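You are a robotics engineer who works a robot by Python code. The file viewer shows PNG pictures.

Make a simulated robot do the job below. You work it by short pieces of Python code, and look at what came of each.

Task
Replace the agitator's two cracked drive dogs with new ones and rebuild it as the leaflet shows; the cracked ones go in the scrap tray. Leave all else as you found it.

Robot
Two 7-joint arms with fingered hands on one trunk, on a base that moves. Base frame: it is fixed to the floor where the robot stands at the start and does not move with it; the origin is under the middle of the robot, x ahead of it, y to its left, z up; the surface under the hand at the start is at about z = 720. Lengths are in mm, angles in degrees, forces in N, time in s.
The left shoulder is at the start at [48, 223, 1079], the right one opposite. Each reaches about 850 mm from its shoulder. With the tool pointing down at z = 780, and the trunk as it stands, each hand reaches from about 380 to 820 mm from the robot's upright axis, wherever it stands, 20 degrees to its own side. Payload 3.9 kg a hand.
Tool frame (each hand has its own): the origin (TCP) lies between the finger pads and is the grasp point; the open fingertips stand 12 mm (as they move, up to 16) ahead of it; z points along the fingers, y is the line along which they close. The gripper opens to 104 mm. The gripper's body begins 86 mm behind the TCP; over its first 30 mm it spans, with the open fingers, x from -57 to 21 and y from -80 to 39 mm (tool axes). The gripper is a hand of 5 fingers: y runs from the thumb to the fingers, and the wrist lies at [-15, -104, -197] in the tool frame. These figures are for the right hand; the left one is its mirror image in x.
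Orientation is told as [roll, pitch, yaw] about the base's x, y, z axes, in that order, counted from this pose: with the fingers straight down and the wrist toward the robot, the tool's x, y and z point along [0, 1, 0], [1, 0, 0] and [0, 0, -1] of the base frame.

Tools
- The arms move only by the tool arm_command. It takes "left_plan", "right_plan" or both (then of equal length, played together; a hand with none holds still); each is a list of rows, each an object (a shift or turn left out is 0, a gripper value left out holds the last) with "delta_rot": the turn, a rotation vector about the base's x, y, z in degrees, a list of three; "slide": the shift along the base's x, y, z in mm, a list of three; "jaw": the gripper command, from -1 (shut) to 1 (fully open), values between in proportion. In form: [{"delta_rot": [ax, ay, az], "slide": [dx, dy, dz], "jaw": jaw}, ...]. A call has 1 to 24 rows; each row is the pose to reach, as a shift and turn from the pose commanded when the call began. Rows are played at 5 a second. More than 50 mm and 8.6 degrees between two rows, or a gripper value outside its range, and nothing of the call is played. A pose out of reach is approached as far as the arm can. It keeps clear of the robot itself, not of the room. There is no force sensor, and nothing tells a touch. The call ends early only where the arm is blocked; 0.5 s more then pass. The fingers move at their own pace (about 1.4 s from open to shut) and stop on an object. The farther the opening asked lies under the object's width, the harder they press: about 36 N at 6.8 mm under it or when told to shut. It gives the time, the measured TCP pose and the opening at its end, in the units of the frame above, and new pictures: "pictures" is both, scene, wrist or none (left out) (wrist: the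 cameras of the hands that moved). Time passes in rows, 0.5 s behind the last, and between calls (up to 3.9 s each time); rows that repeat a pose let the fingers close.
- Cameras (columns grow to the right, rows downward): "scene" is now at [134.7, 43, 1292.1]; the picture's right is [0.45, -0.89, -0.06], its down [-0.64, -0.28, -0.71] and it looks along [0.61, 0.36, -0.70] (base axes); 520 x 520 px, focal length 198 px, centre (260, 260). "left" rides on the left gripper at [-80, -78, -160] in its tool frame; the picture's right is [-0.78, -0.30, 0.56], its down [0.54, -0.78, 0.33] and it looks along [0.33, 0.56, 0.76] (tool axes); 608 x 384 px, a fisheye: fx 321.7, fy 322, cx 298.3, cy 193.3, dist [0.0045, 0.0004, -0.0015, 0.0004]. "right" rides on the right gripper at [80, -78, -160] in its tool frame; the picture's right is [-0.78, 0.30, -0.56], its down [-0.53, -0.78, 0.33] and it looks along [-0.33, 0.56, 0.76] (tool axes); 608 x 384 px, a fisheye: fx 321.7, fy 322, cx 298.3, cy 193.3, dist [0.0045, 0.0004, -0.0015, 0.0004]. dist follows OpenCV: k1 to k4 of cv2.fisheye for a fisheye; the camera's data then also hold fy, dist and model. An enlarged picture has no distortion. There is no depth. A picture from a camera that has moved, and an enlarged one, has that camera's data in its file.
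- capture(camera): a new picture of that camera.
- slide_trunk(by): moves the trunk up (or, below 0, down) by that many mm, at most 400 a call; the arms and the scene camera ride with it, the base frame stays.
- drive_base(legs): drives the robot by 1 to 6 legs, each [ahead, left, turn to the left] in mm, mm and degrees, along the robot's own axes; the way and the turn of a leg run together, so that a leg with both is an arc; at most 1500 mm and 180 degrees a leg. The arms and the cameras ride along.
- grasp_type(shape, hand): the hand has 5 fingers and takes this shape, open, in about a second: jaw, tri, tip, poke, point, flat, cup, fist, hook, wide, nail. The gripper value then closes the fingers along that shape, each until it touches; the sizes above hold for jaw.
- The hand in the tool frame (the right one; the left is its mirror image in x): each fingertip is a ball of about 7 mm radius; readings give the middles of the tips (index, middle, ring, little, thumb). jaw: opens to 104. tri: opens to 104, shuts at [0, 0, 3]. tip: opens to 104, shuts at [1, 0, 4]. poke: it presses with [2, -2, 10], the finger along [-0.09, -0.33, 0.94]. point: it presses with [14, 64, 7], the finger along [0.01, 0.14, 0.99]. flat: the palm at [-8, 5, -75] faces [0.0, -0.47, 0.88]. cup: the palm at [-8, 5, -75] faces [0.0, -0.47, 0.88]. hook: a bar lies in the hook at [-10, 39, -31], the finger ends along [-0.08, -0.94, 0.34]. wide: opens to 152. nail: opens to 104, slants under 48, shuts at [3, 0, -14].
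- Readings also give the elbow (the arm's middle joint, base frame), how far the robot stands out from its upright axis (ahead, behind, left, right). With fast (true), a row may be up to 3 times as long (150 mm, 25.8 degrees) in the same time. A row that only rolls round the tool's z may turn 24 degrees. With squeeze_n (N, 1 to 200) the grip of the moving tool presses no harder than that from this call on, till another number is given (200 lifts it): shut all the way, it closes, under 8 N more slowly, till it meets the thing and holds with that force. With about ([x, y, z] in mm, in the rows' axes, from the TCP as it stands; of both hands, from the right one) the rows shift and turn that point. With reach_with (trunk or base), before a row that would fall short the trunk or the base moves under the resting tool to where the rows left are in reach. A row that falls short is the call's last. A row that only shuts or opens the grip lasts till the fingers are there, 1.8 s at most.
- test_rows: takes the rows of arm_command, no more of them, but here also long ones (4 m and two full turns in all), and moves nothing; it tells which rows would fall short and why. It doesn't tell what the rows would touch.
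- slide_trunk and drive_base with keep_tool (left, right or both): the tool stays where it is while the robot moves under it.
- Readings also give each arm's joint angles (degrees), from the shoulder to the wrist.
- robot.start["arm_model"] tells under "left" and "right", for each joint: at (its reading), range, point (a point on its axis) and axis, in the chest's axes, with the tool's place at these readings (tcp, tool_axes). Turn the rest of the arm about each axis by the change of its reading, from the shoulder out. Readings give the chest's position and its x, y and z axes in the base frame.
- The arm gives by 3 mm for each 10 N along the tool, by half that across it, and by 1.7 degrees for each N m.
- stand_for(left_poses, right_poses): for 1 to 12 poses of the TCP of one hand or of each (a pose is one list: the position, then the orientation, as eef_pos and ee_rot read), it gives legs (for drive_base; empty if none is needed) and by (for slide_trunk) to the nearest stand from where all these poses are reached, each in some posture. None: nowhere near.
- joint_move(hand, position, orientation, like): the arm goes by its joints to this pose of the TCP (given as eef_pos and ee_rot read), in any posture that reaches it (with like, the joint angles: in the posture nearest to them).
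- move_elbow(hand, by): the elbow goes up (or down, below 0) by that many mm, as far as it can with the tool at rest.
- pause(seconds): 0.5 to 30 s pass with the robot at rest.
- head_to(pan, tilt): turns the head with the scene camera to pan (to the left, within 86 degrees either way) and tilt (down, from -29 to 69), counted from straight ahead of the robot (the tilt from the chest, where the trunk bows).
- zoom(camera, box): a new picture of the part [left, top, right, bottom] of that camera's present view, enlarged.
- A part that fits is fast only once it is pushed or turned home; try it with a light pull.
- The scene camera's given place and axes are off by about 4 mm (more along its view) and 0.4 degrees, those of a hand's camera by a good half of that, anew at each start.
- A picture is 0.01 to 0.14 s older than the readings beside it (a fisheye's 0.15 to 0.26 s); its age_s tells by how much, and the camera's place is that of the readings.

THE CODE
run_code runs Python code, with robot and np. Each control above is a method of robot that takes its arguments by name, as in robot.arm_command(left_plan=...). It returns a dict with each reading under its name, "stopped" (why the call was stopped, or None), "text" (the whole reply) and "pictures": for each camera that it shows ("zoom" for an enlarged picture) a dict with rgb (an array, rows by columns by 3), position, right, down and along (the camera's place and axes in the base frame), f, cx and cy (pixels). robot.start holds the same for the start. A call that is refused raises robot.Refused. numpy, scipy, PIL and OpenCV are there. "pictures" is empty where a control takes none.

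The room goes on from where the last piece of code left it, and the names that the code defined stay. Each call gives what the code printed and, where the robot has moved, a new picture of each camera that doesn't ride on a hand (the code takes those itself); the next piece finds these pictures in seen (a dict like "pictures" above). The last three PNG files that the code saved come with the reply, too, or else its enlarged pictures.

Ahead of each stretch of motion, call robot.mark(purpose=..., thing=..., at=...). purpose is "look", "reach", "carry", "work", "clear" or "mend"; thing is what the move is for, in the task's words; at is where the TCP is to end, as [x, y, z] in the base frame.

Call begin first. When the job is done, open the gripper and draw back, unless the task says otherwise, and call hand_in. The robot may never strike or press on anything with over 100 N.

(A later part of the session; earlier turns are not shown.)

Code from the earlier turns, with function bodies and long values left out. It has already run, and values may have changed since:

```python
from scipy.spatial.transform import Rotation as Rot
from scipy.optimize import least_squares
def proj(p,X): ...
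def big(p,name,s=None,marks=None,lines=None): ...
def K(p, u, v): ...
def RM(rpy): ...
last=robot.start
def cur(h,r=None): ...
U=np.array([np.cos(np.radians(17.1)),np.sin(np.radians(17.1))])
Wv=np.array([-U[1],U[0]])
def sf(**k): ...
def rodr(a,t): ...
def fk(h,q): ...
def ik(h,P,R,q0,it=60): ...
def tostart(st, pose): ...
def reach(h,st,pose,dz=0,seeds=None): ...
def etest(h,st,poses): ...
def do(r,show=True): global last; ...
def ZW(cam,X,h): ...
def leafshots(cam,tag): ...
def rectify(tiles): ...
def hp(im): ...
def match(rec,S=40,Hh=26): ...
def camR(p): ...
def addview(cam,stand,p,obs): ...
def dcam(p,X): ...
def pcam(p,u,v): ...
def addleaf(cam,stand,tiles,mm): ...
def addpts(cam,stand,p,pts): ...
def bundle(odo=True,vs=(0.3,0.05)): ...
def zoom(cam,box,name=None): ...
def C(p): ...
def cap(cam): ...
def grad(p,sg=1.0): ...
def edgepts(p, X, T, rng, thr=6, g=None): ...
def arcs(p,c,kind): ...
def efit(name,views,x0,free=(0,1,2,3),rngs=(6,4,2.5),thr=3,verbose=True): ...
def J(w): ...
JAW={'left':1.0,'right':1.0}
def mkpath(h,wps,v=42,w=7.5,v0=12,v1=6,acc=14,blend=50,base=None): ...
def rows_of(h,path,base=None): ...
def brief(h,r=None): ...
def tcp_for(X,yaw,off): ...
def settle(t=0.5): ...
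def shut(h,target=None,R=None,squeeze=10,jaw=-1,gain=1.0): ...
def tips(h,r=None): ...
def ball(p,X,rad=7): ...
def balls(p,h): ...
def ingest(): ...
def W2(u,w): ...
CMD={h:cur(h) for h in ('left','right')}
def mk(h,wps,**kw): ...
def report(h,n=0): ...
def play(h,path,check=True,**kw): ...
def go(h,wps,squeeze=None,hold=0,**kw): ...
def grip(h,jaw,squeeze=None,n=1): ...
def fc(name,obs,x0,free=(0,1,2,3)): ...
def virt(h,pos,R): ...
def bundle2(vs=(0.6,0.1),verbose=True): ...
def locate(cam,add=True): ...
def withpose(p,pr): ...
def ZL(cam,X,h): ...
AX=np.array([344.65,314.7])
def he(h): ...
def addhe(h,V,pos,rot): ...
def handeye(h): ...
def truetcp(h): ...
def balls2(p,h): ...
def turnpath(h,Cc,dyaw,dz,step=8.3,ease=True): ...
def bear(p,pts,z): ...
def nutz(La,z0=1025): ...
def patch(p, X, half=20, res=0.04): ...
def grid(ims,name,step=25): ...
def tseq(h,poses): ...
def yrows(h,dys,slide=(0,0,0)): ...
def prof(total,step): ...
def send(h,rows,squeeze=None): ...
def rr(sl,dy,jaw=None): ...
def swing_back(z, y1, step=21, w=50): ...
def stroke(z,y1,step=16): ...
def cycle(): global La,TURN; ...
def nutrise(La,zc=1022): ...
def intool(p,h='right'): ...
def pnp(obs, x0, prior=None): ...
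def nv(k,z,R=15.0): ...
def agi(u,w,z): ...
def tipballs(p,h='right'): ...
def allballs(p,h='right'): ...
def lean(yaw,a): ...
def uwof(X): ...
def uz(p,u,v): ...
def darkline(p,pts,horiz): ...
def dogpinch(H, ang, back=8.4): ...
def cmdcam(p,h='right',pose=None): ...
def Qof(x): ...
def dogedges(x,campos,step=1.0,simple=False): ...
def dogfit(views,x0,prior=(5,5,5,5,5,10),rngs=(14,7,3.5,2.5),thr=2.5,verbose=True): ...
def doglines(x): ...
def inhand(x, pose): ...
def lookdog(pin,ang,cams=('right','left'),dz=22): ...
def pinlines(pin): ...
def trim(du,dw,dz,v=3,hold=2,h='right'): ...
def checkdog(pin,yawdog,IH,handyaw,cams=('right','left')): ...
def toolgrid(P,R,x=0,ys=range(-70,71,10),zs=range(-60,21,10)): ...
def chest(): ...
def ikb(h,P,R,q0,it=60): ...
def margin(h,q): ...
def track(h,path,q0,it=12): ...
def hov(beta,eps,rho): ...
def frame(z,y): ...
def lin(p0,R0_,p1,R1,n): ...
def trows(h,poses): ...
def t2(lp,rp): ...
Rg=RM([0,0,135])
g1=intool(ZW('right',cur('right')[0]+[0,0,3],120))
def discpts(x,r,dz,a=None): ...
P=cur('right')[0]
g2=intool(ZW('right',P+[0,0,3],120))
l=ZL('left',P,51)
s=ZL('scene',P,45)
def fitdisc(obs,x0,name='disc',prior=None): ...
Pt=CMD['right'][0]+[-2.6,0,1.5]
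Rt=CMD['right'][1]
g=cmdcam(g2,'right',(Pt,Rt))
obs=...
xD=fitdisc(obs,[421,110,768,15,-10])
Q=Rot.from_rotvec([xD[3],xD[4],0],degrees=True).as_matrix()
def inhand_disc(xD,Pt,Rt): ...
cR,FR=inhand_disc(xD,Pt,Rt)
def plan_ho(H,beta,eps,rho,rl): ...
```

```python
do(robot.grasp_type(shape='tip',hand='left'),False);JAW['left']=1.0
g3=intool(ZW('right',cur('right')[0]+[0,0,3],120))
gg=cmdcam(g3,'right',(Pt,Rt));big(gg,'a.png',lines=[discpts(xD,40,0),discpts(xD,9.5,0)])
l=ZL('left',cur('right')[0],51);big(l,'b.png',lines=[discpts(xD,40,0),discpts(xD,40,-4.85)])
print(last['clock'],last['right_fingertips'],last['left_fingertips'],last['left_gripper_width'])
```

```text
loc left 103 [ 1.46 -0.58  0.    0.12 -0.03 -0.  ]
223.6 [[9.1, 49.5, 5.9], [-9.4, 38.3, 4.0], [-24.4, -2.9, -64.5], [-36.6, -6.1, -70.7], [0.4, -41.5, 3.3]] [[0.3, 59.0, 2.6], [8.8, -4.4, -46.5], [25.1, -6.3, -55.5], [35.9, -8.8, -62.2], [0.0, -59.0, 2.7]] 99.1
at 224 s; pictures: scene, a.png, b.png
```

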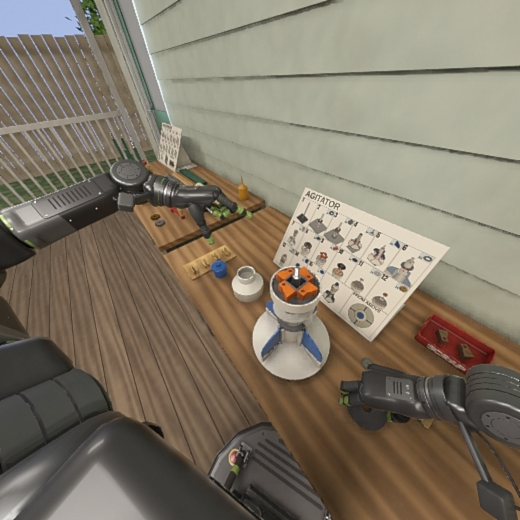

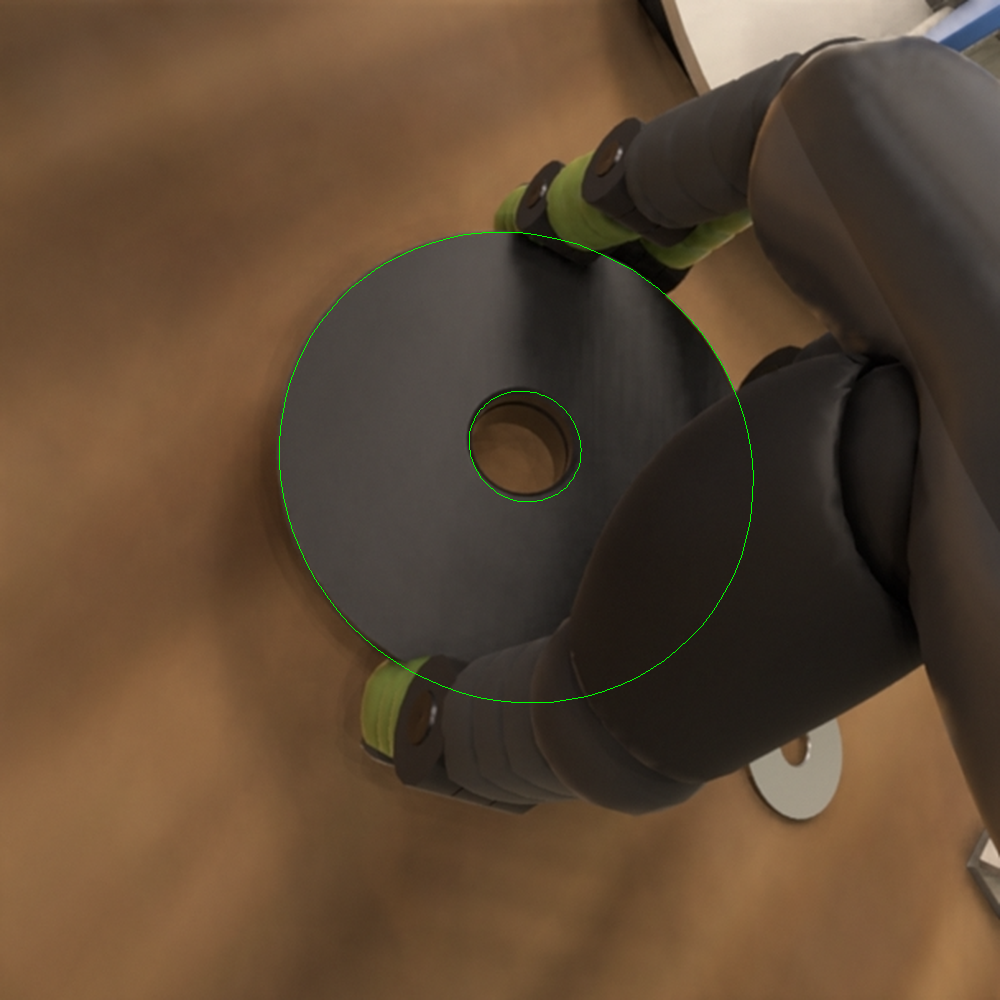

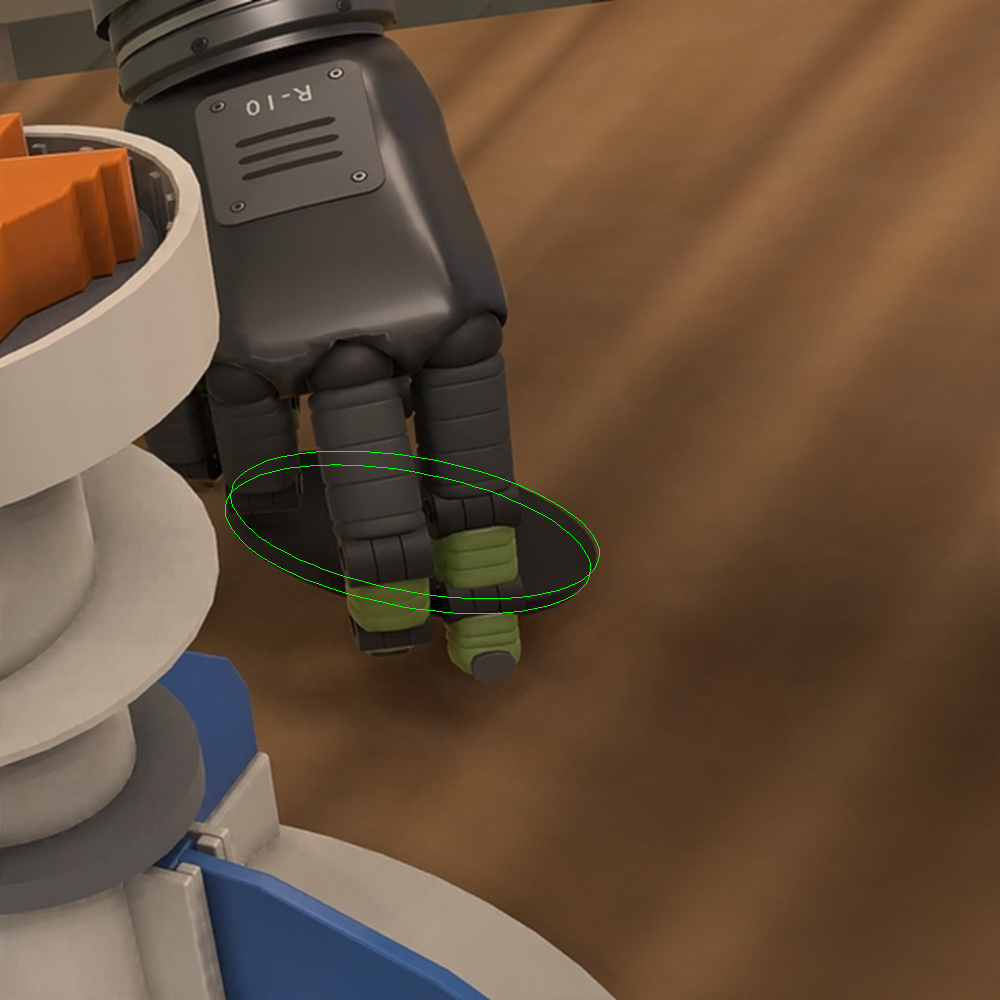

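```python
def ss(t): t=np.clip(t,0,1);return t*t*(3-2*t)
def trap(t,a=0.2):
    t=np.clip(t,0,1);v=1/(1-a)
    return np.where(t<a,v*t*t/(2*a),np.where(t>1-a,1-v*(1-t)**2/(2*a),v*(t-a/2)))
def bez(h,ctrl,R1,n,rw=(0,1),pw=(0,1),jaw=None,jw=(0,1),a=0.2):
    P0,R0_=CMD[h];Cp_=np.array([P0]+list(ctrl),float);m=len(Cp_)-1
    from math import comb
    tt=np.linspace(0,1,400);B=sum(comb(m,i)*((1-tt)**(m-i)*tt**i)[:,None]*Cp_[i] for i in range(m+1))
    S=np.r_[0,np.cumsum(np.linalg.norm(np.diff(B,axis=0),axis=1))];S/=max(S[-1],1e-9)
    rv=Rot.from_matrix(R1@R0_.T).as_rotvec();out=[];j0=JAW[h];j1=j0 if jaw is None else jaw
    for k in range(1,n+1):
        t=k/n;s_=trap((t-pw[0])/(pw[1]-pw[0]),a);r_=trap((t-rw[0])/(rw[1]-rw[0]),a)
        p=np.array([np.interp(s_,S,B[:,j]) for j in range(3)]) if S[-1]>0 else P0
        out.append((p,Rot.from_rotvec(rv*r_).as_matrix()@R0_,j0+(j1-j0)*float(np.clip((t-jw[0])/(jw[1]-jw[0]),0,1))))
    return out
def steps(h,path):
    L=[CMD[h]]+[(p,R) for p,R,j in path]
    return max(np.linalg.norm(b[0]-a[0]) for a,b in zip(L,L[1:])).round(1),max(np.degrees(Rot.from_matrix(b[1]@a[1].T).magnitude()) for a,b in zip(L,L[1:])).round(1)
def handpts(h,disc=False):
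    sx=1 if h=='right' else -1
    S=[((0,59,3),9),((0,-59,3),9),((-9*sx,59,3),9),((0,62,-30),13),((-10*sx,62,-30),13),((0,-58,-40),14),((-25*sx,20,-42),12),((-45*sx,25,-55),13),((-15*sx,15,-105),42),((-15*sx,-40,-135),45),((-15*sx,-104,-197),58),((80*sx,-78,-160),30)]
    if disc: S+=[((30*np.cos(t),30*np.sin(t),0),15) for t in np.arange(0,6.3,.78)]
    return S
def clear_(h,path,disc=False):
    worst={}
    for i,(p,R,*_) in enumerate(path):
        for c,r in handpts(h,disc):
            X=p+R@np.array(c,float);rho=np.hypot(*(X[:2]-AX));u=X[:2]@U;w=X[:2]@Wv
            def cyl(Rr,zt): return np.hypot(max(rho-Rr,0),max(X[2]-zt,0))-r
            t=np.clip(((u-590)*148+(X[2]-721)*266)/(148**2+266**2),0,1)
            D={'agi':min(cyl(55,995),cyl(8,1030),cyl(107,830)),'leaf':np.linalg.norm([u-590-148*t,X[2]-721-266*t,max(52-w,w-481,0)])-r,'table':X[2]-721-r}
            for k,v in D.items():
                if v<worst.get(k,(1e9,))[0]: worst[k]=(round(v),i,c)
    return worst
def play2(lp,rp,**kw):
    n=max(len(lp),len(rp));lp=lp+[lp[-1]]*(n-len(lp));rp=rp+[rp[-1]]*(n-len(rp))
    for i in range(0,n,24):
        k=dict(left_plan=rows_of('left',lp[i:i+24],CMD['left']),right_plan=rows_of('right',rp[i:i+24],CMD['right']))
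        t=robot.test_rows(**k)['text']
        if not t.startswith('every row'): raise RuntimeError('NOT PLAYED: '+t)
        r=do(robot.arm_command(**k,**kw),False)
        for h,seg in (('left',lp[i:i+24]),('right',rp[i:i+24])): JAW[h]=seg[-1][2];CMD[h]=(seg[-1][0],seg[-1][1])
        if r['stopped']:
            for h in CMD: CMD[h]=cur(h)
            raise RuntimeError('STOPPED '+r['text'])
    for h in ('left','right'): report(h,n);print('  elbow',last[h+'_elbow'])
    return r
HO=np.array([490,255,1135.]);Pr,Rr,Pl,Rl,dH=plan_ho(HO,120,-3,40,115)
rp=bez('right',[[428,112,880],[520,200,980],Pr],Rr,21,rw=(0.05,1))
lp=bez('left',[[270,500,1120],Pl+dH*190+[0,0,25],Pl+dH*70],Rl,21,rw=(0.1,1),pw=(0.1,1))
print(steps('right',rp),steps('left',lp));print(clear_('right',rp,True));print(clear_('left',lp))
o=track('right',rp,last['right_joint angles'],it=6);print([int(x[2][3][2]) for x in o])
print(robot.test_rows(left_plan=rows_of('left',lp,CMD['left']),right_plan=rows_of('right',rp,CMD['right']))['text'][:200])
```

```text
(np.float64(24.8), np.float64(6.4)) (np.float64(21.9), np.float64(6.6))
{'agi': (40, 3, (-10, 62, -30)), 'leaf': (122, 14, (-15, 15, -105)), 'table': (24, 0, (np.float64(29.972029786031708), np.float64(-1.2951565562618603), 0))}
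{'agi': (81, 20, (45, 25, -55)), 'leaf': (185, 20, (10, 62, -30)), 'table': (249, 0, (0, -59, 3))}
[1014, 1016, 1020, 1024, 1027, 1026, 1022, 1016, 1006, 993, 976, 956, 932, 909, 886, 867, 851, 839, 831, 826, 823]
every row is in reach
left fingertips at the last pose, as now bent (base frame): [[504.0, 340.0, 1107.0], [427.0, 352.0, 1123.0], [414.0, 355.0, 1109.0], [406.0, 357.0, 1100.0], [410.0, 289.0, 1157.0
at 224 s; pictures: scene
```

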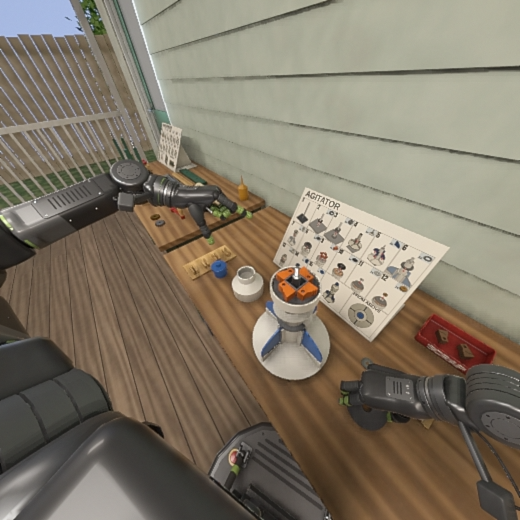

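```python
robot.mark(purpose='mend',thing='disc (turn it over between the hands)',at=[float(v) for v in Pr])
play2(lp+[lp[-1]],rp+[rp[-1]])
print(last['right_fingertips'],last['chest position'])
g=ZL('right',HO,120);l=ZL('left',HO,100);s=ZL('scene',HO,55)
for p,n in zip((g,l,s),'abc'): big(p,n+'.png')
```

```text
left cmd [ 455.05  315.54 1131.34] [-93.31  24.96  28.6 ] | meas-cmd [1.95 1.96 0.96] [-0.06  0.12 -0.11] | w 98.9 q [-55.2, 122.3, 70.4, 116.6, 154.9, -15.2, 60.2] t 229.4 rows 22 stopped None
  elbow [-26.5, 494.9, 1162.0]
right cmd [ 484.8   255.79 1134.09] [102.27 -49.4   39.84] | meas-cmd [-1.8   1.61  2.11] [-0.25 -0.07 -0.11] | w 71.2 q [41.9, 32.0, -28.0, 115.7, 148.5, -19.6, -31.8] t 229.4 rows 22 stopped None
  elbow [557.9, -162.7, 860.1]
[[7.8, 49.4, 4.3], [-9.8, 37.2, 3.8], [-24.4, -2.9, -64.5], [-36.6, -6.1, -70.7], [-0.9, -40.5, 3.3]] [138.9, -11.5, 1085.7]
loc right no leaflet 2
loc left 94 [ 1.67 -1.35  1.33  0.18  0.16  0.06]
loc scene 112 [-0.04 -0.04 -0.14 -0.02 -0.01 -0.01]
at 229 s; pictures: scene, a.png, b.png, c.png
```

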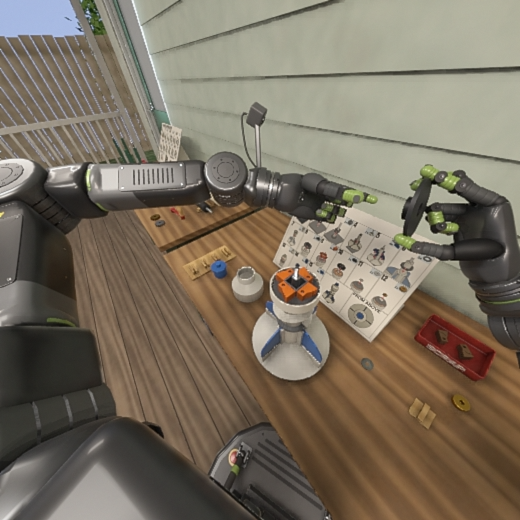

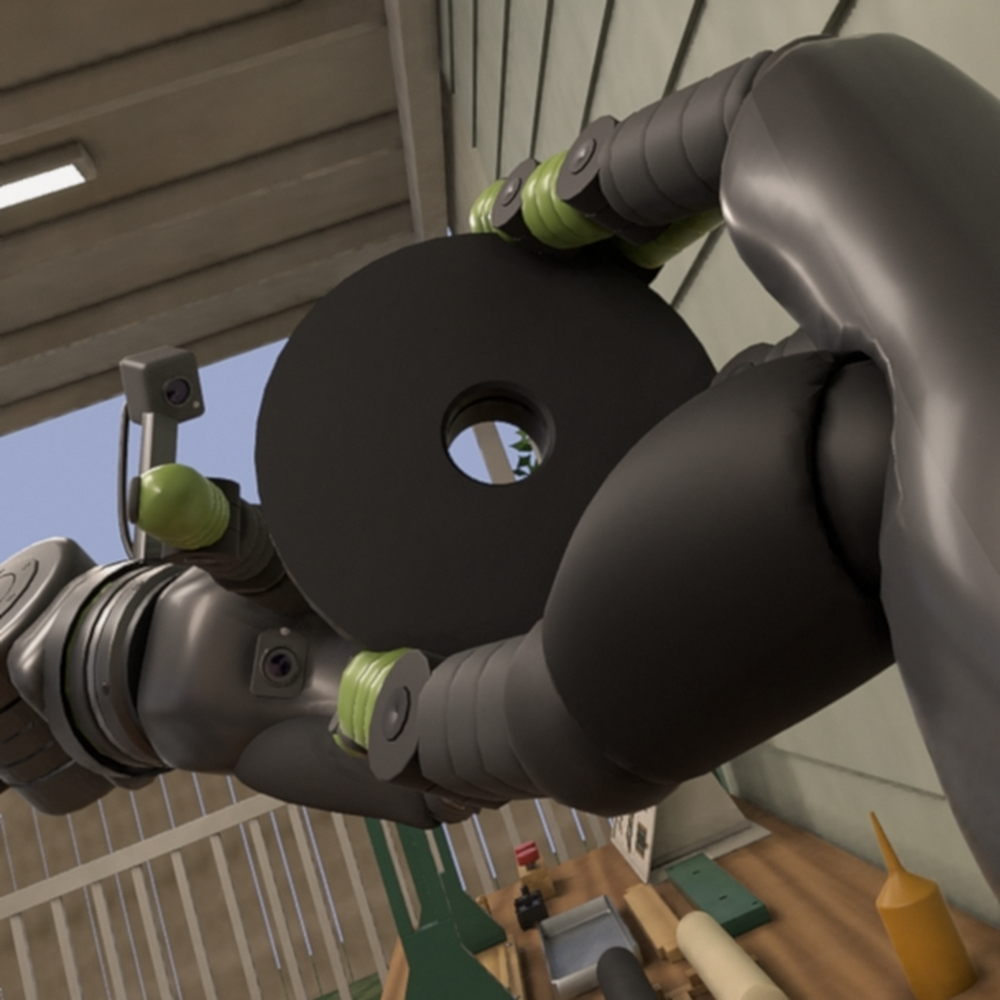

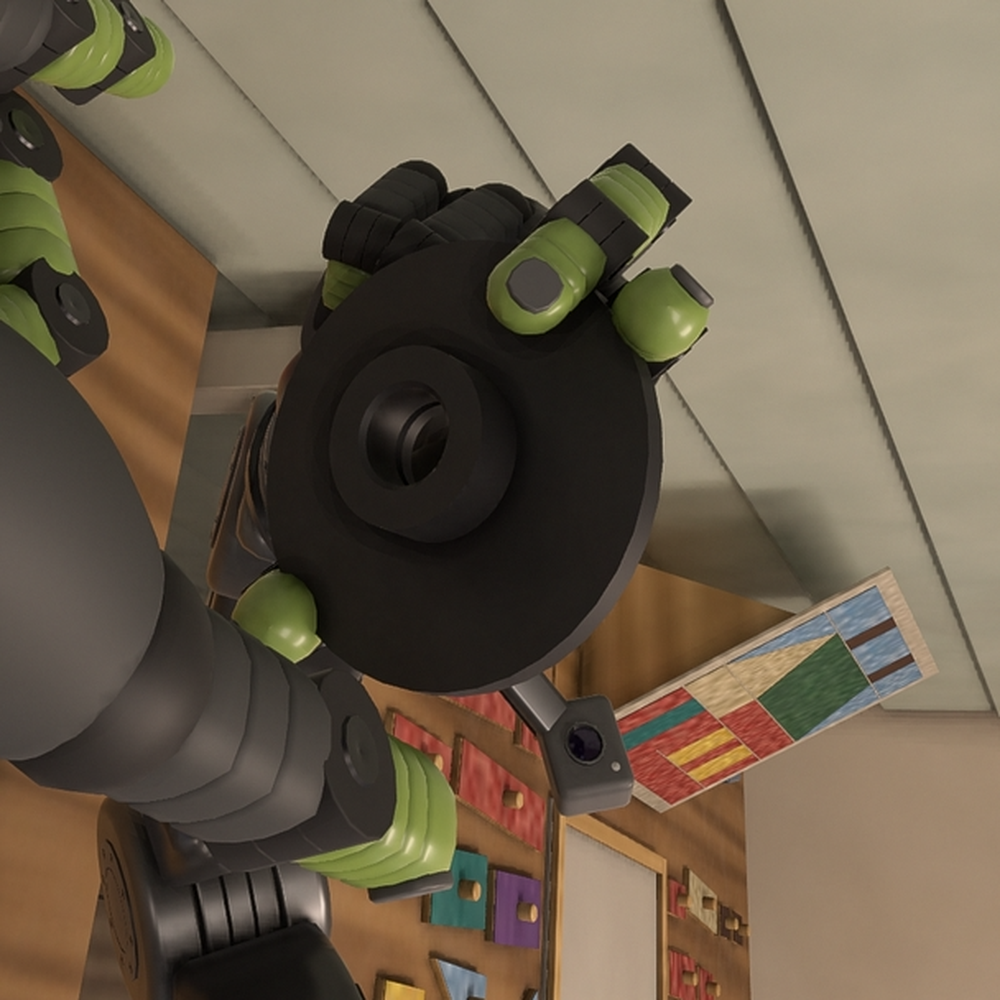

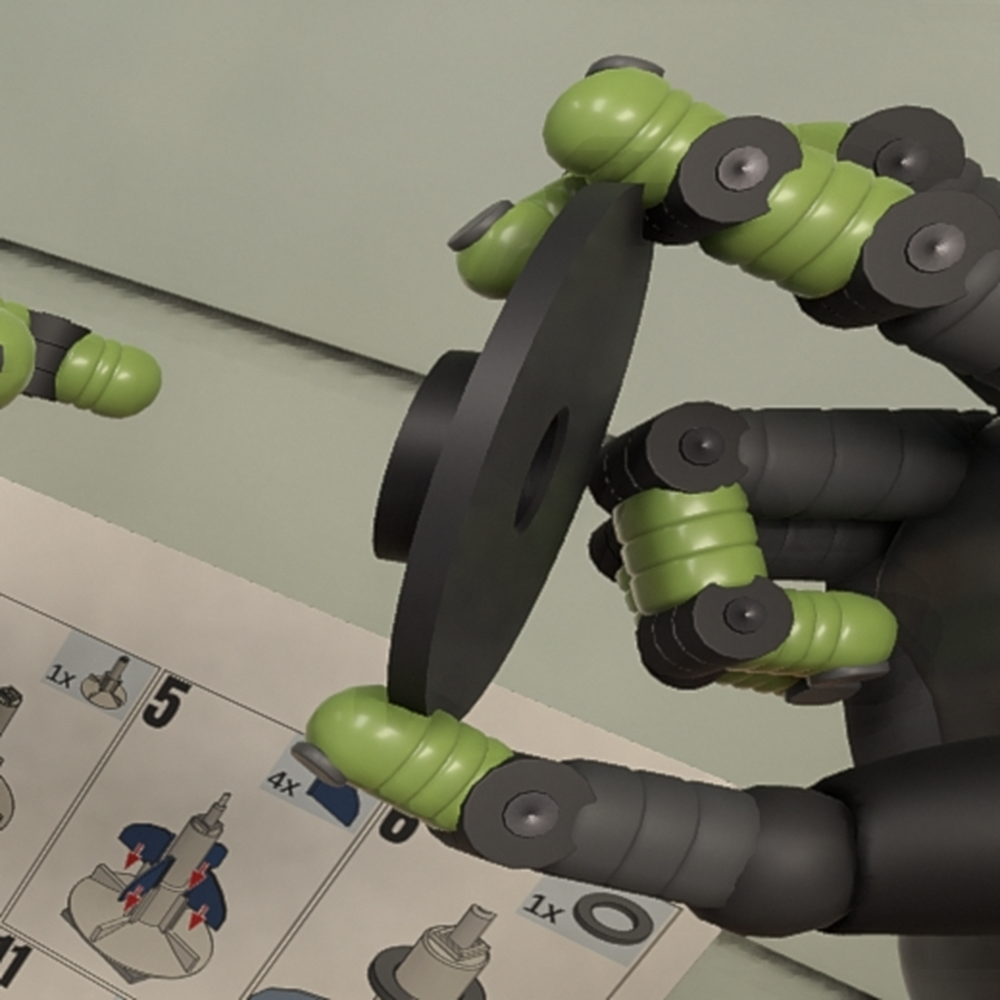

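```python
def dcirc(x,F0,r,z,a=None):
    a=np.linspace(0,2*np.pi,91) if a is None else a
    F=F0@Rot.from_rotvec([x[3],x[4],0],degrees=True).as_matrix()
    return x[:3]+np.c_[r*np.cos(a),r*np.sin(a),np.full(len(a),z)]@F.T
def dfit(obs,x0,F0,name='disc'):
    def res(x):
        out=[]
        for p,r,dz,pts in obs:
            uv=proj(p,dcirc(x,F0,r,dz,np.linspace(0,2*np.pi,1441)))*1000/p['rgb'].shape[1]
            for u,v in pts:
                d=np.hypot(uv[:,0]-u,uv[:,1]-v);i=min(d.argmin(),1439);t=uv[i+1]-uv[i];t/=np.linalg.norm(t)
                out.append(t[0]*(v-uv[i,1])-t[1]*(u-uv[i,0]))
        return np.array(out)
    s_=least_squares(res,np.array(x0,float),loss='soft_l1',f_scale=2);x=s_.x
    F=F0@Rot.from_rotvec([x[3],x[4],0],degrees=True).as_matrix()
    print(name,x,'axis',F[:,2],'res',np.abs(s_.fun).max().round(1),np.abs(s_.fun).mean().round(1));return x,F
def dlines(x,F0): return [dcirc(x,F0,40,0),dcirc(x,F0,40,5),dcirc(x,F0,16,16),dcirc(x,F0,16,5),dcirc(x,F0,8.5,16),dcirc(x,F0,9.5,0)]
F0=Rr@FR
obs=[(l,40,5,[(270,480),(300,365),(370,278),(470,240),(647,450),(630,540),(580,630)]),
     (l,40,0,[(664,460),(640,570),(580,655)]),
     (l,16,16,[(330,455),(360,370),(415,345),(482,410),(460,490),(395,528)]),
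     (s,40,0,[(570,285),(500,420),(445,570),(428,680),(650,280),(600,455),(520,630)]),
     (s,40,5,[(555,225),(480,365),(420,510),(390,660)]),(s,16,16,[(440,360),(395,440),(375,530)])]
xH,FH=dfit(obs,[*(HO-2.4*dH),0,0],F0)
for p,n in zip((g,l,s),'abc'): big(p,n+'.png',lines=dlines(xH,F0))
Plt,Rlt=truetcp('left');print('left true-cmd',Plt-CMD['left'][0],Rot.from_matrix(Rlt@CMD['left'][1].T).as_rotvec(degrees=True))
print('mid plane centre in left tool',Rlt.T@(xH[:3]+2.5*FH[:,2]-Plt),'axis',Rlt.T@FH[:,2])
```

```text
disc [ 491.92  257.06 1137.05    6.91    7.83] axis [-0.65  0.76 -0.06] res 46.4 9.0
left true-cmd [3.81 0.92 2.59] [-0.02 -0.01 -0.11]
mid plane centre in left tool [ 1.02 -1.06 65.58] axis [ 0.08 -0.16 -0.98]
at 229 s; pictures: a.png, b.png, c.png
```

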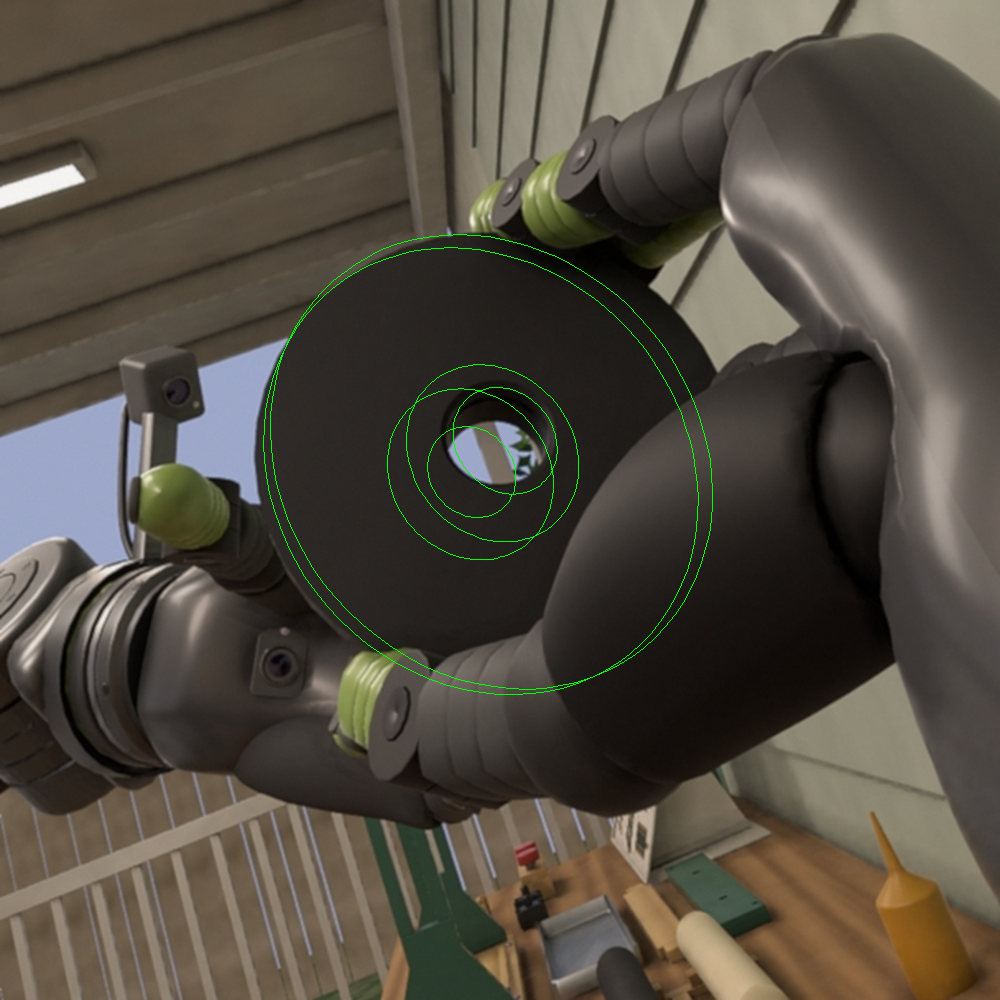

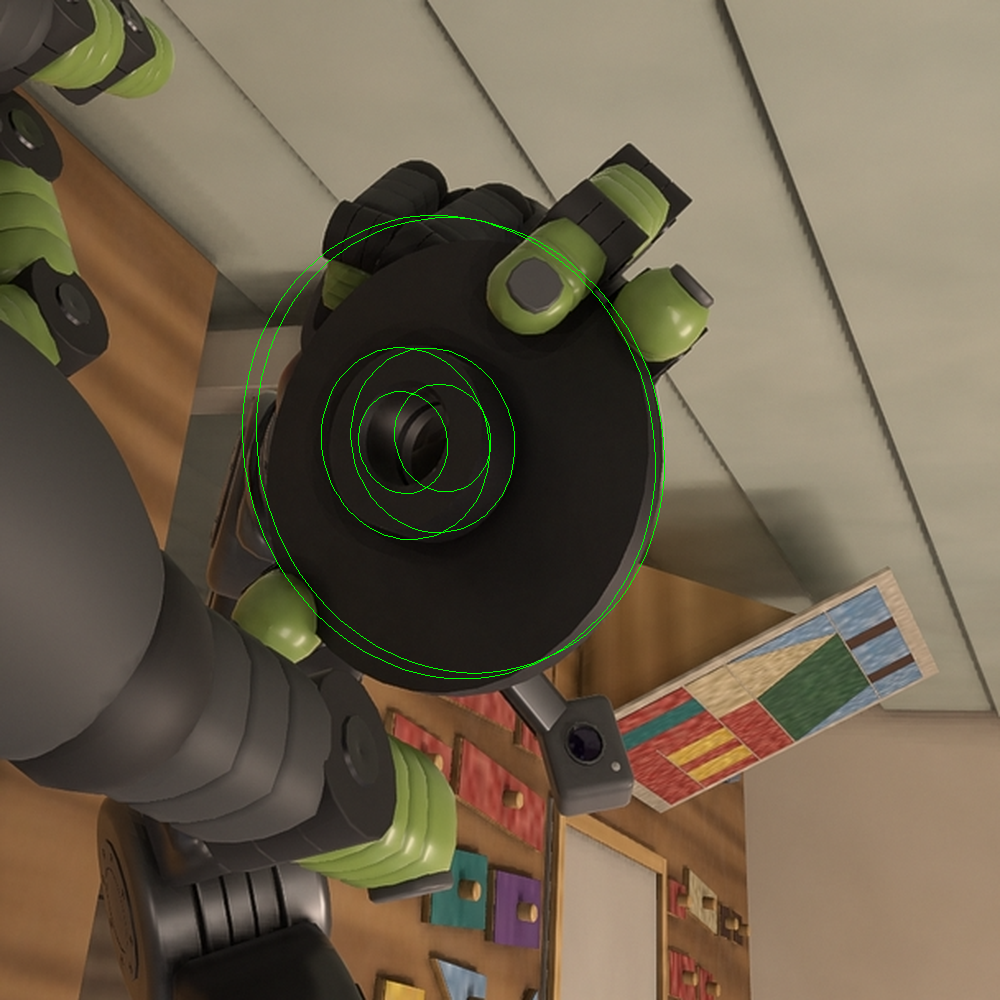

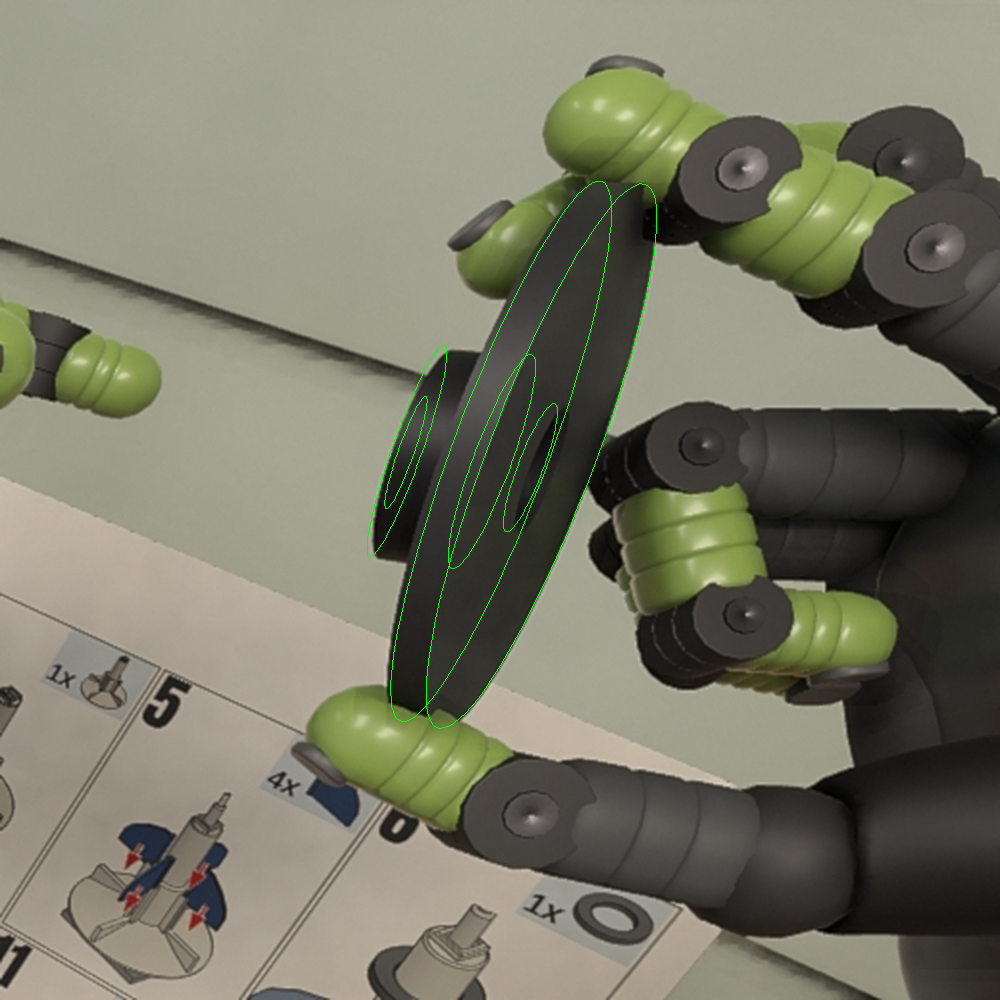

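```python
for t0 in ((-5,-10),(0,-15),(-10,0),(5,-10)):
    xH,FH=dfit(obs,[*(HO-2.4*dH+[-2,1,2]),*t0],F0)
obs2=obs[:3]+[(g,40,0,[(450,236),(330,290),(270,375),(256,460),(290,575),(345,636),(660,295),(715,368)])]
xH,FH=dfit(obs2,[*(HO-2.4*dH+[-2,1,2]),0,-8],F0)
xH,FH=dfit(obs,xH,F0)
for p,n in zip((g,l,s),'abc'): big(p,n+'.png',lines=dlines(xH,F0))
print('mid plane centre in left tool',Rlt.T@(xH[:3]+2.5*FH[:,2]-Plt),'axis',Rlt.T@FH[:,2])
print('in right tool',Rr.T@(xH[:3]+2.5*FH[:,2]-cur('right')[0]),Rr.T@FH[:,2])
```

```text
disc [ 489.8   254.01 1138.77    2.01  -10.6 ] axis [-0.38  0.9  -0.2 ] res 6.2 2.0
disc [ 489.8   254.01 1138.77    2.01  -10.6 ] axis [-0.38  0.9  -0.2 ] res 6.2 2.0
disc [ 489.8   254.01 1138.77    2.01  -10.6 ] axis [-0.38  0.9  -0.2 ] res 6.2 2.0
disc [ 489.8   254.01 1138.77    2.01  -10.6 ] axis [-0.38  0.9  -0.2 ] res 6.2 2.0
disc [ 492.17  251.67 1137.68    2.79  -10.01] axis [-0.4   0.89 -0.2 ] res 10.3 2.1
disc [ 489.8   254.01 1138.77    2.01  -10.6 ] axis [-0.38  0.9  -0.2 ] res 6.2 2.0
mid plane centre in left tool [ 0.96 -3.96 67.27] axis [ 0.08  0.17 -0.98]
in right tool [-0.48  4.02 -4.83] [-0.53  0.04  0.84]
at 229 s; pictures: a.png, b.png, c.png
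```

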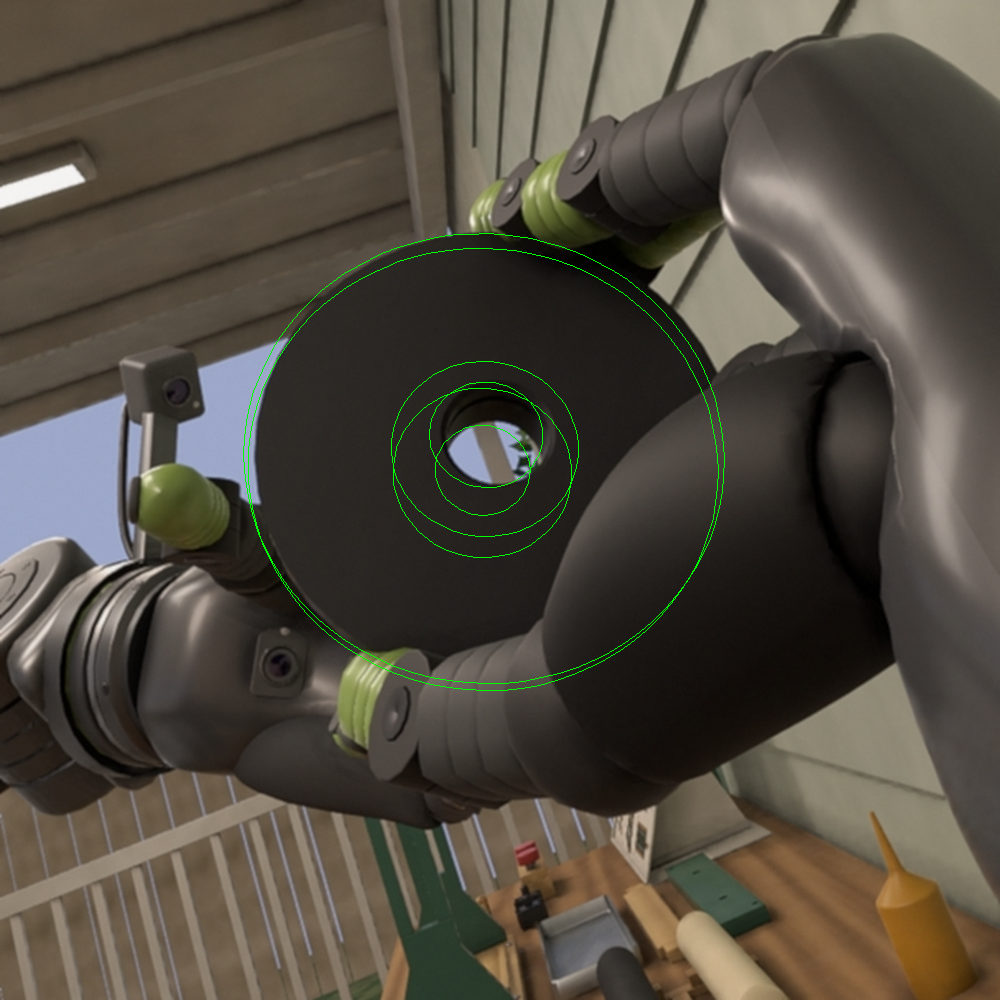

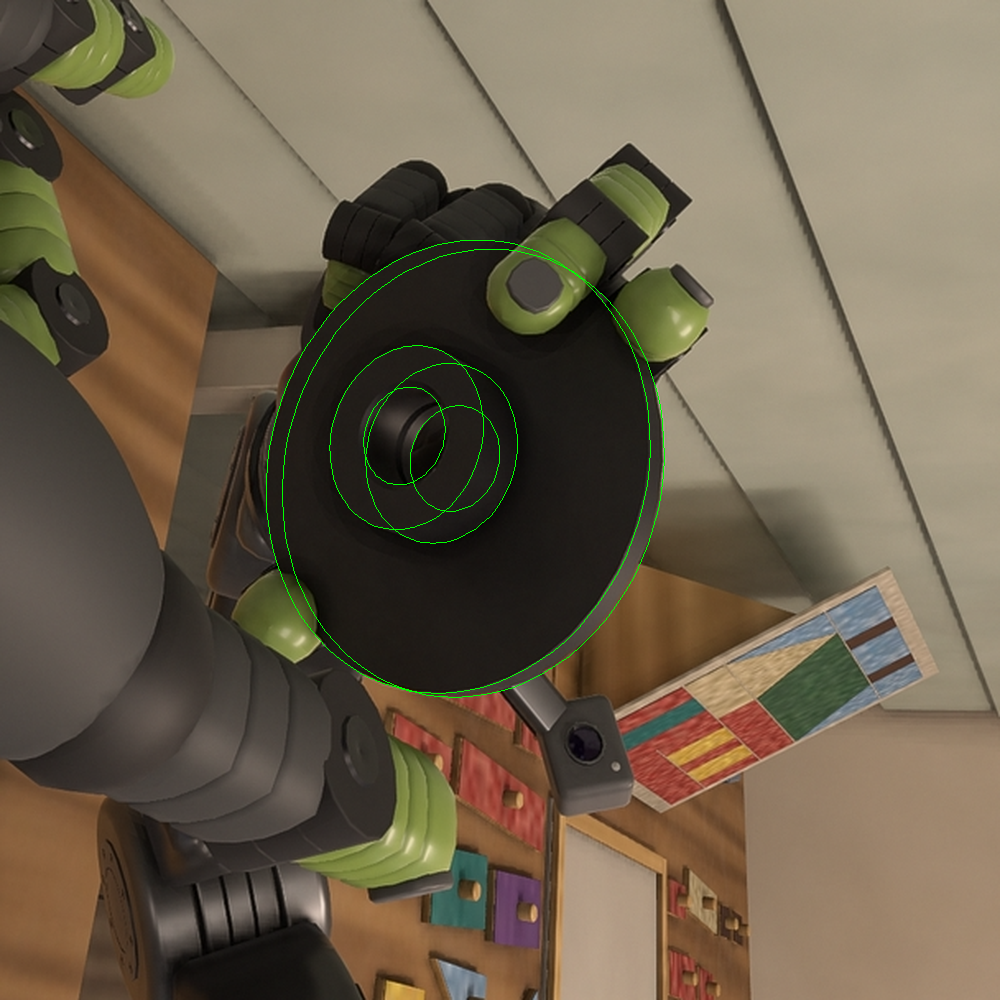

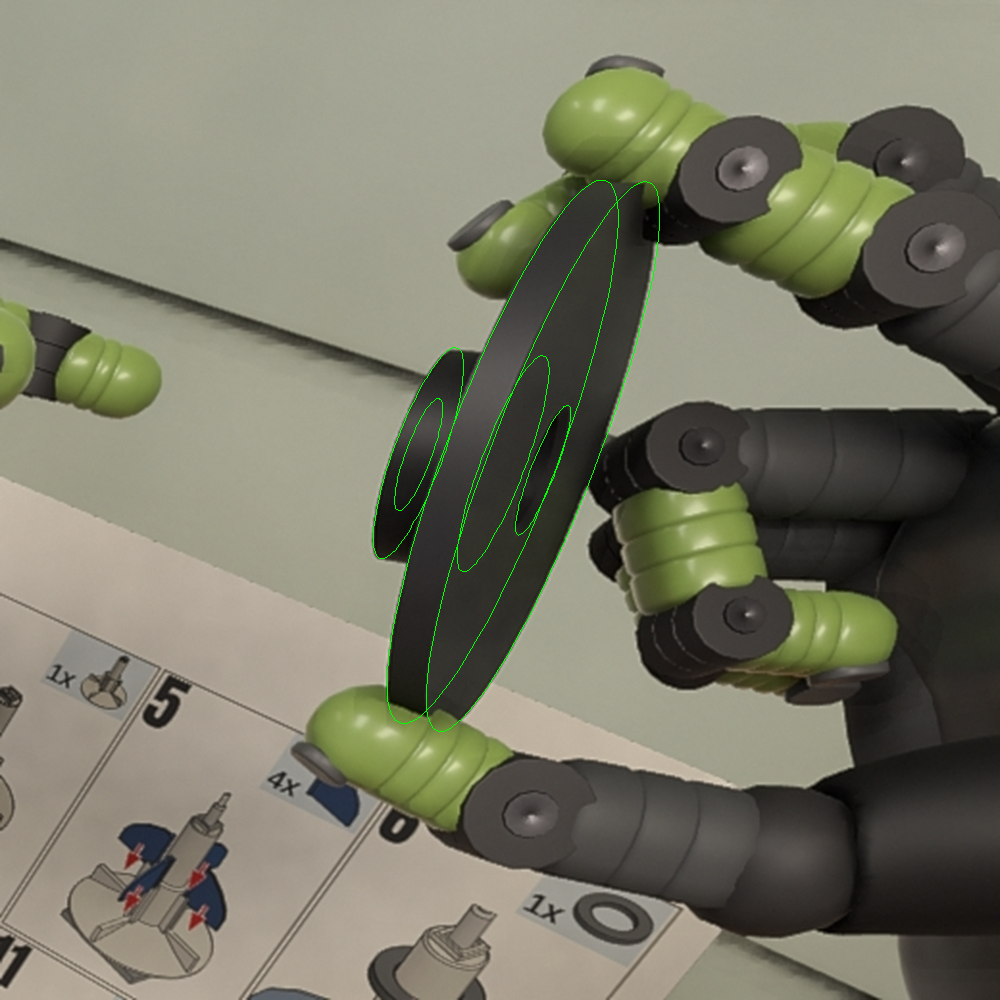

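```python
Prt=xH[:3]+2.5*FH[:,2]-Rr@np.array([-0.5,3.5,-4.8])
def onx(p,u,v,x):
    o,d=K(p,u,v);o=Rr.T@(o-Prt);d=Rr.T@d;return o+d*(x-o[0])/d[0]
print('cam in right tool',Rr.T@(s['position']-Prt),Rr.T@(l['position']-Prt))
for n,u,v,x in (('ring PIP cap',702,445,-17),('ring DIP cap',745,613,-17),('ring tip',860,628,-24.4),('ring PIP front',588,475,-25),('little front',590,548,-40),('little tip',830,675,-36.6),('index DIP cap',742,168,16),('index tip',595,128,7.8),('mid tip',497,258,-9.8),('thumb tip',355,728,-0.9)):
    print(n,onx(s,u,v,x))
def atz(p,u,v,z):
    o,d=K(p,u,v);o=Rr.T@(o-Prt);d=Rr.T@d;return o+d*(z-o[2])/d[2]
for n,u,v,z in (('little knuckle',360,225,-50),('ring knuckle',450,225,-42),('little green',343,280,-55),('little prox',410,185,-62),('ring prox',500,205,-55)): print(n,atz(l,u,v,z))
big(ZL('left',Prt+Rr@[-35,10,-40],51),'a.png')
```

```text
cam in right tool [314.62 -83.88 128.03] [  1.28  80.74 235.33]
ring PIP cap [-17.    17.36 -34.16]
ring DIP cap [-17.    -5.55 -48.4 ]
ring tip [-24.4   -2.02 -68.07]
ring PIP front [-25.    11.53 -24.34]
little front [-40.     4.35 -35.39]
little tip [-36.6   -7.34 -73.72]
index DIP cap [16.   43.92 -9.98]
index tip [ 7.8  48.92  5.86]
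mid tip [-9.8  35.43  5.26]
thumb tip [ -0.9  -39.31   4.04]
little knuckle [-47.84  11.48 -50.  ]
ring knuckle [-32.51  27.05 -42.  ]
little green [-43.13  -1.58 -55.  ]
little prox [-47.65  23.43 -62.  ]
ring prox [-29.22  35.31 -55.  ]
at 229 s; pictures: a.png
```

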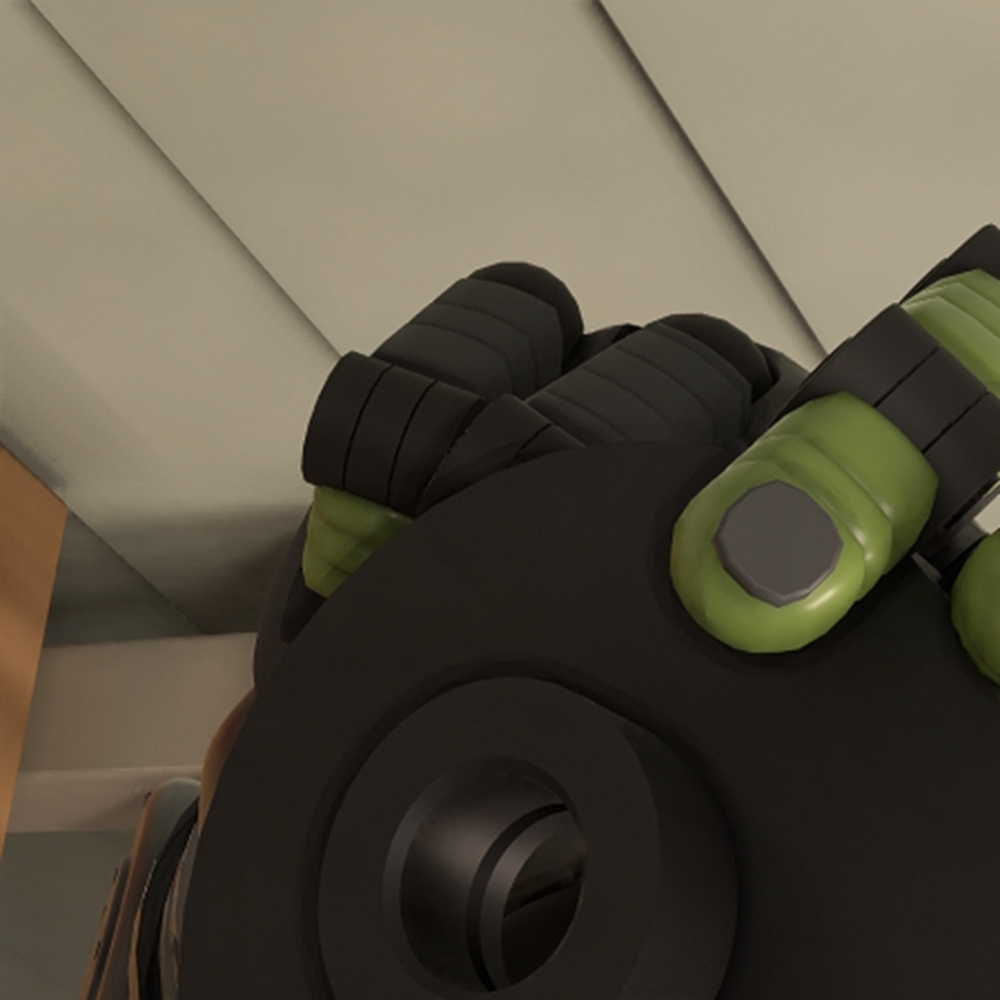

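```python
nR=Rr.T@FH[:,2];yy=np.array([0,1.,0]);yy-=nR*(yy@nR);yy/=np.linalg.norm(yy);FR=frame(nR,yy)
cR=Rr.T@(xH[:3]+2.5*FH[:,2]-CMD['right'][0])   # in the commanded right frame
offL=Plt-CMD['left'][0]
print(cR,offL)
for prm in ((118,-5,15,140),(115,-8,25,150),(115,-8,5,130),(113,-11,35,160)):
    Pr2,Rr2,Pl2,Rl2,d2=plan_ho(HO,*prm)
    rp=[(Pr2,Rr2)]*4+[(Pr2-Rr2[:,2]*80,Rr2)]*4
    lp=[(Pl2+d2*40-offL,Rl2),(Pl2-d2*3-offL,Rl2),(Pl2-d2*3-offL,Rl2),(Pl2-d2*3-offL,Rl2),(Pl2+d2*30,Rl2)]+lin(Pl2,Rl2,[*AX,1075],RM([0,0,-18]),2)+[([*AX,995],RM([0,0,-18]))]
    o=track('right',lin(*CMD['right'],Pr2,Rr2,4),last['right_joint angles'],it=4);o2=track('left',lin(*CMD['left'],*lp[1],4),last['left_joint angles'],it=4)
    print(prm,t2(lp,rp),'\n  qr',o[-1][0].round(),o[-1][2][3].round(),'ql',o2[-1][0].round(),clear_('left',lp[:2]))
```

```text
[ 0.61  5.39 -2.15] [3.81 0.92 2.59]
(118, -5, 15, 140) every row is in reach 
  qr [ 45.  12. -13.  97. 138. -58. -41.] [520. -63. 838.] ql [-52. 134.  72. 112. 148. -24.  95.] {'agi': (70, 0, (15, 15, -105)), 'leaf': (177, 1, (0, 62, -30)), 'table': (336, 0, (15, 15, -105))}
(115, -8, 25, 150) every row is in reach 
  qr [ 41.  18. -16. 105. 136. -44. -32.] [521. -98. 829.] ql [-57. 136.  77. 107. 155. -35.  95.] {'agi': (65, 0, (15, 15, -105)), 'leaf': (179, 1, (0, 62, -30)), 'table': (329, 0, (15, 15, -105))}
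(115, -8, 5, 130) every row is in reach 
  qr [ 49.  15. -14.  95. 136. -63. -45.] [541. -63. 857.] ql [-60. 132.  78. 114. 149. -19.  82.] {'agi': (68, 0, (15, 15, -105)), 'leaf': (172, 1, (0, 62, -30)), 'table': (328, 0, (15, 15, -105))}
(113, -11, 35, 160) every row is in reach 
  qr [ 39.  24. -20. 113. 134. -29. -23.] [ 533. -136.  833.] ql [-61. 138.  80. 101. 160. -45.  97.] {'agi': (60, 0, (15, 15, -105)), 'leaf': (184, 1, (0, 62, -30)), 'table': (323, 0, (15, 15, -105))}
at 229 s; pictures: scene
```

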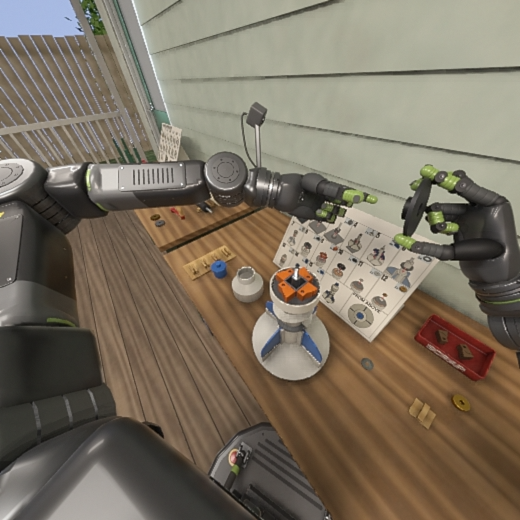

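```python
Pr,Rr,Pl,Rl,dH=plan_ho(HO,119,-4,15,140)
rp=bez('right',[Pr],Rr,6,a=0.25);lp=bez('left',[Pl+dH*30-offL],Rl,6,a=0.25,jaw=J(102))
print(steps('right',rp),steps('left',lp),clear_('right',rp))
play2(lp+[lp[-1]],rp+[rp[-1]])
print(last['right_fingertips'],last['left_fingertips'])
g=ZL('right',HO,120);l=ZL('left',HO,110);s=ZL('scene',HO,55)
F0=Rr@FR;x0=np.r_[HO-2.5*dH,0,0]
for p,n in zip((g,l,s),'abc'): big(p,n+'.png',lines=dlines(x0,F0))
```

```text
(np.float64(1.1), np.float64(5.8)) (np.float64(8.7), np.float64(5.6)) {'agi': (112, 3, (0, -59, 3)), 'leaf': (70, 5, (-15, -104, -197)), 'table': (234, 2, (-15, -104, -197))}
left cmd [ 471.69  280.25 1130.32] [-96.21  49.83  24.25] | meas-cmd [1.61 2.25 1.58] [-0.24  0.08 -0.12] | w 96.4 q [-50.2, 130.7, 69.6, 111.8, 151.5, -28.2, 90.3] t 231.3 rows 7 stopped None
  elbow [12.0, 489.1, 1195.5]
right cmd [ 487.46  255.41 1129.76] [100.43 -73.85  50.62] | meas-cmd [-1.16 -0.21  1.34] [ 0.13 -0.08 -0.16] | w 71.2 q [45.7, 15.0, -16.2, 96.6, 143.1, -56.7, -44.4] t 231.3 rows 7 stopped None
  elbow [527.0, -72.8, 842.0]
[[8.1, 50.9, 5.4], [-9.8, 37.2, 3.8], [-24.4, -2.9, -64.5], [-36.6, -6.1, -70.7], [0.0, -40.1, 3.1]] [[-0.3, 55.6, 2.6], [8.5, -2.8, -46.9], [25.1, -6.3, -55.5], [35.9, -8.8, -62.2], [0.0, -59.0, 2.7]]
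loc right no leaflet 0
loc left 82 [ 1.52 -1.44  0.61  0.03  0.16  0.04]
loc scene 105 [ 0.    0.04 -0.21 -0.02 -0.01 -0.01]
at 231 s; pictures: scene, a.png, b.png, c.png
```

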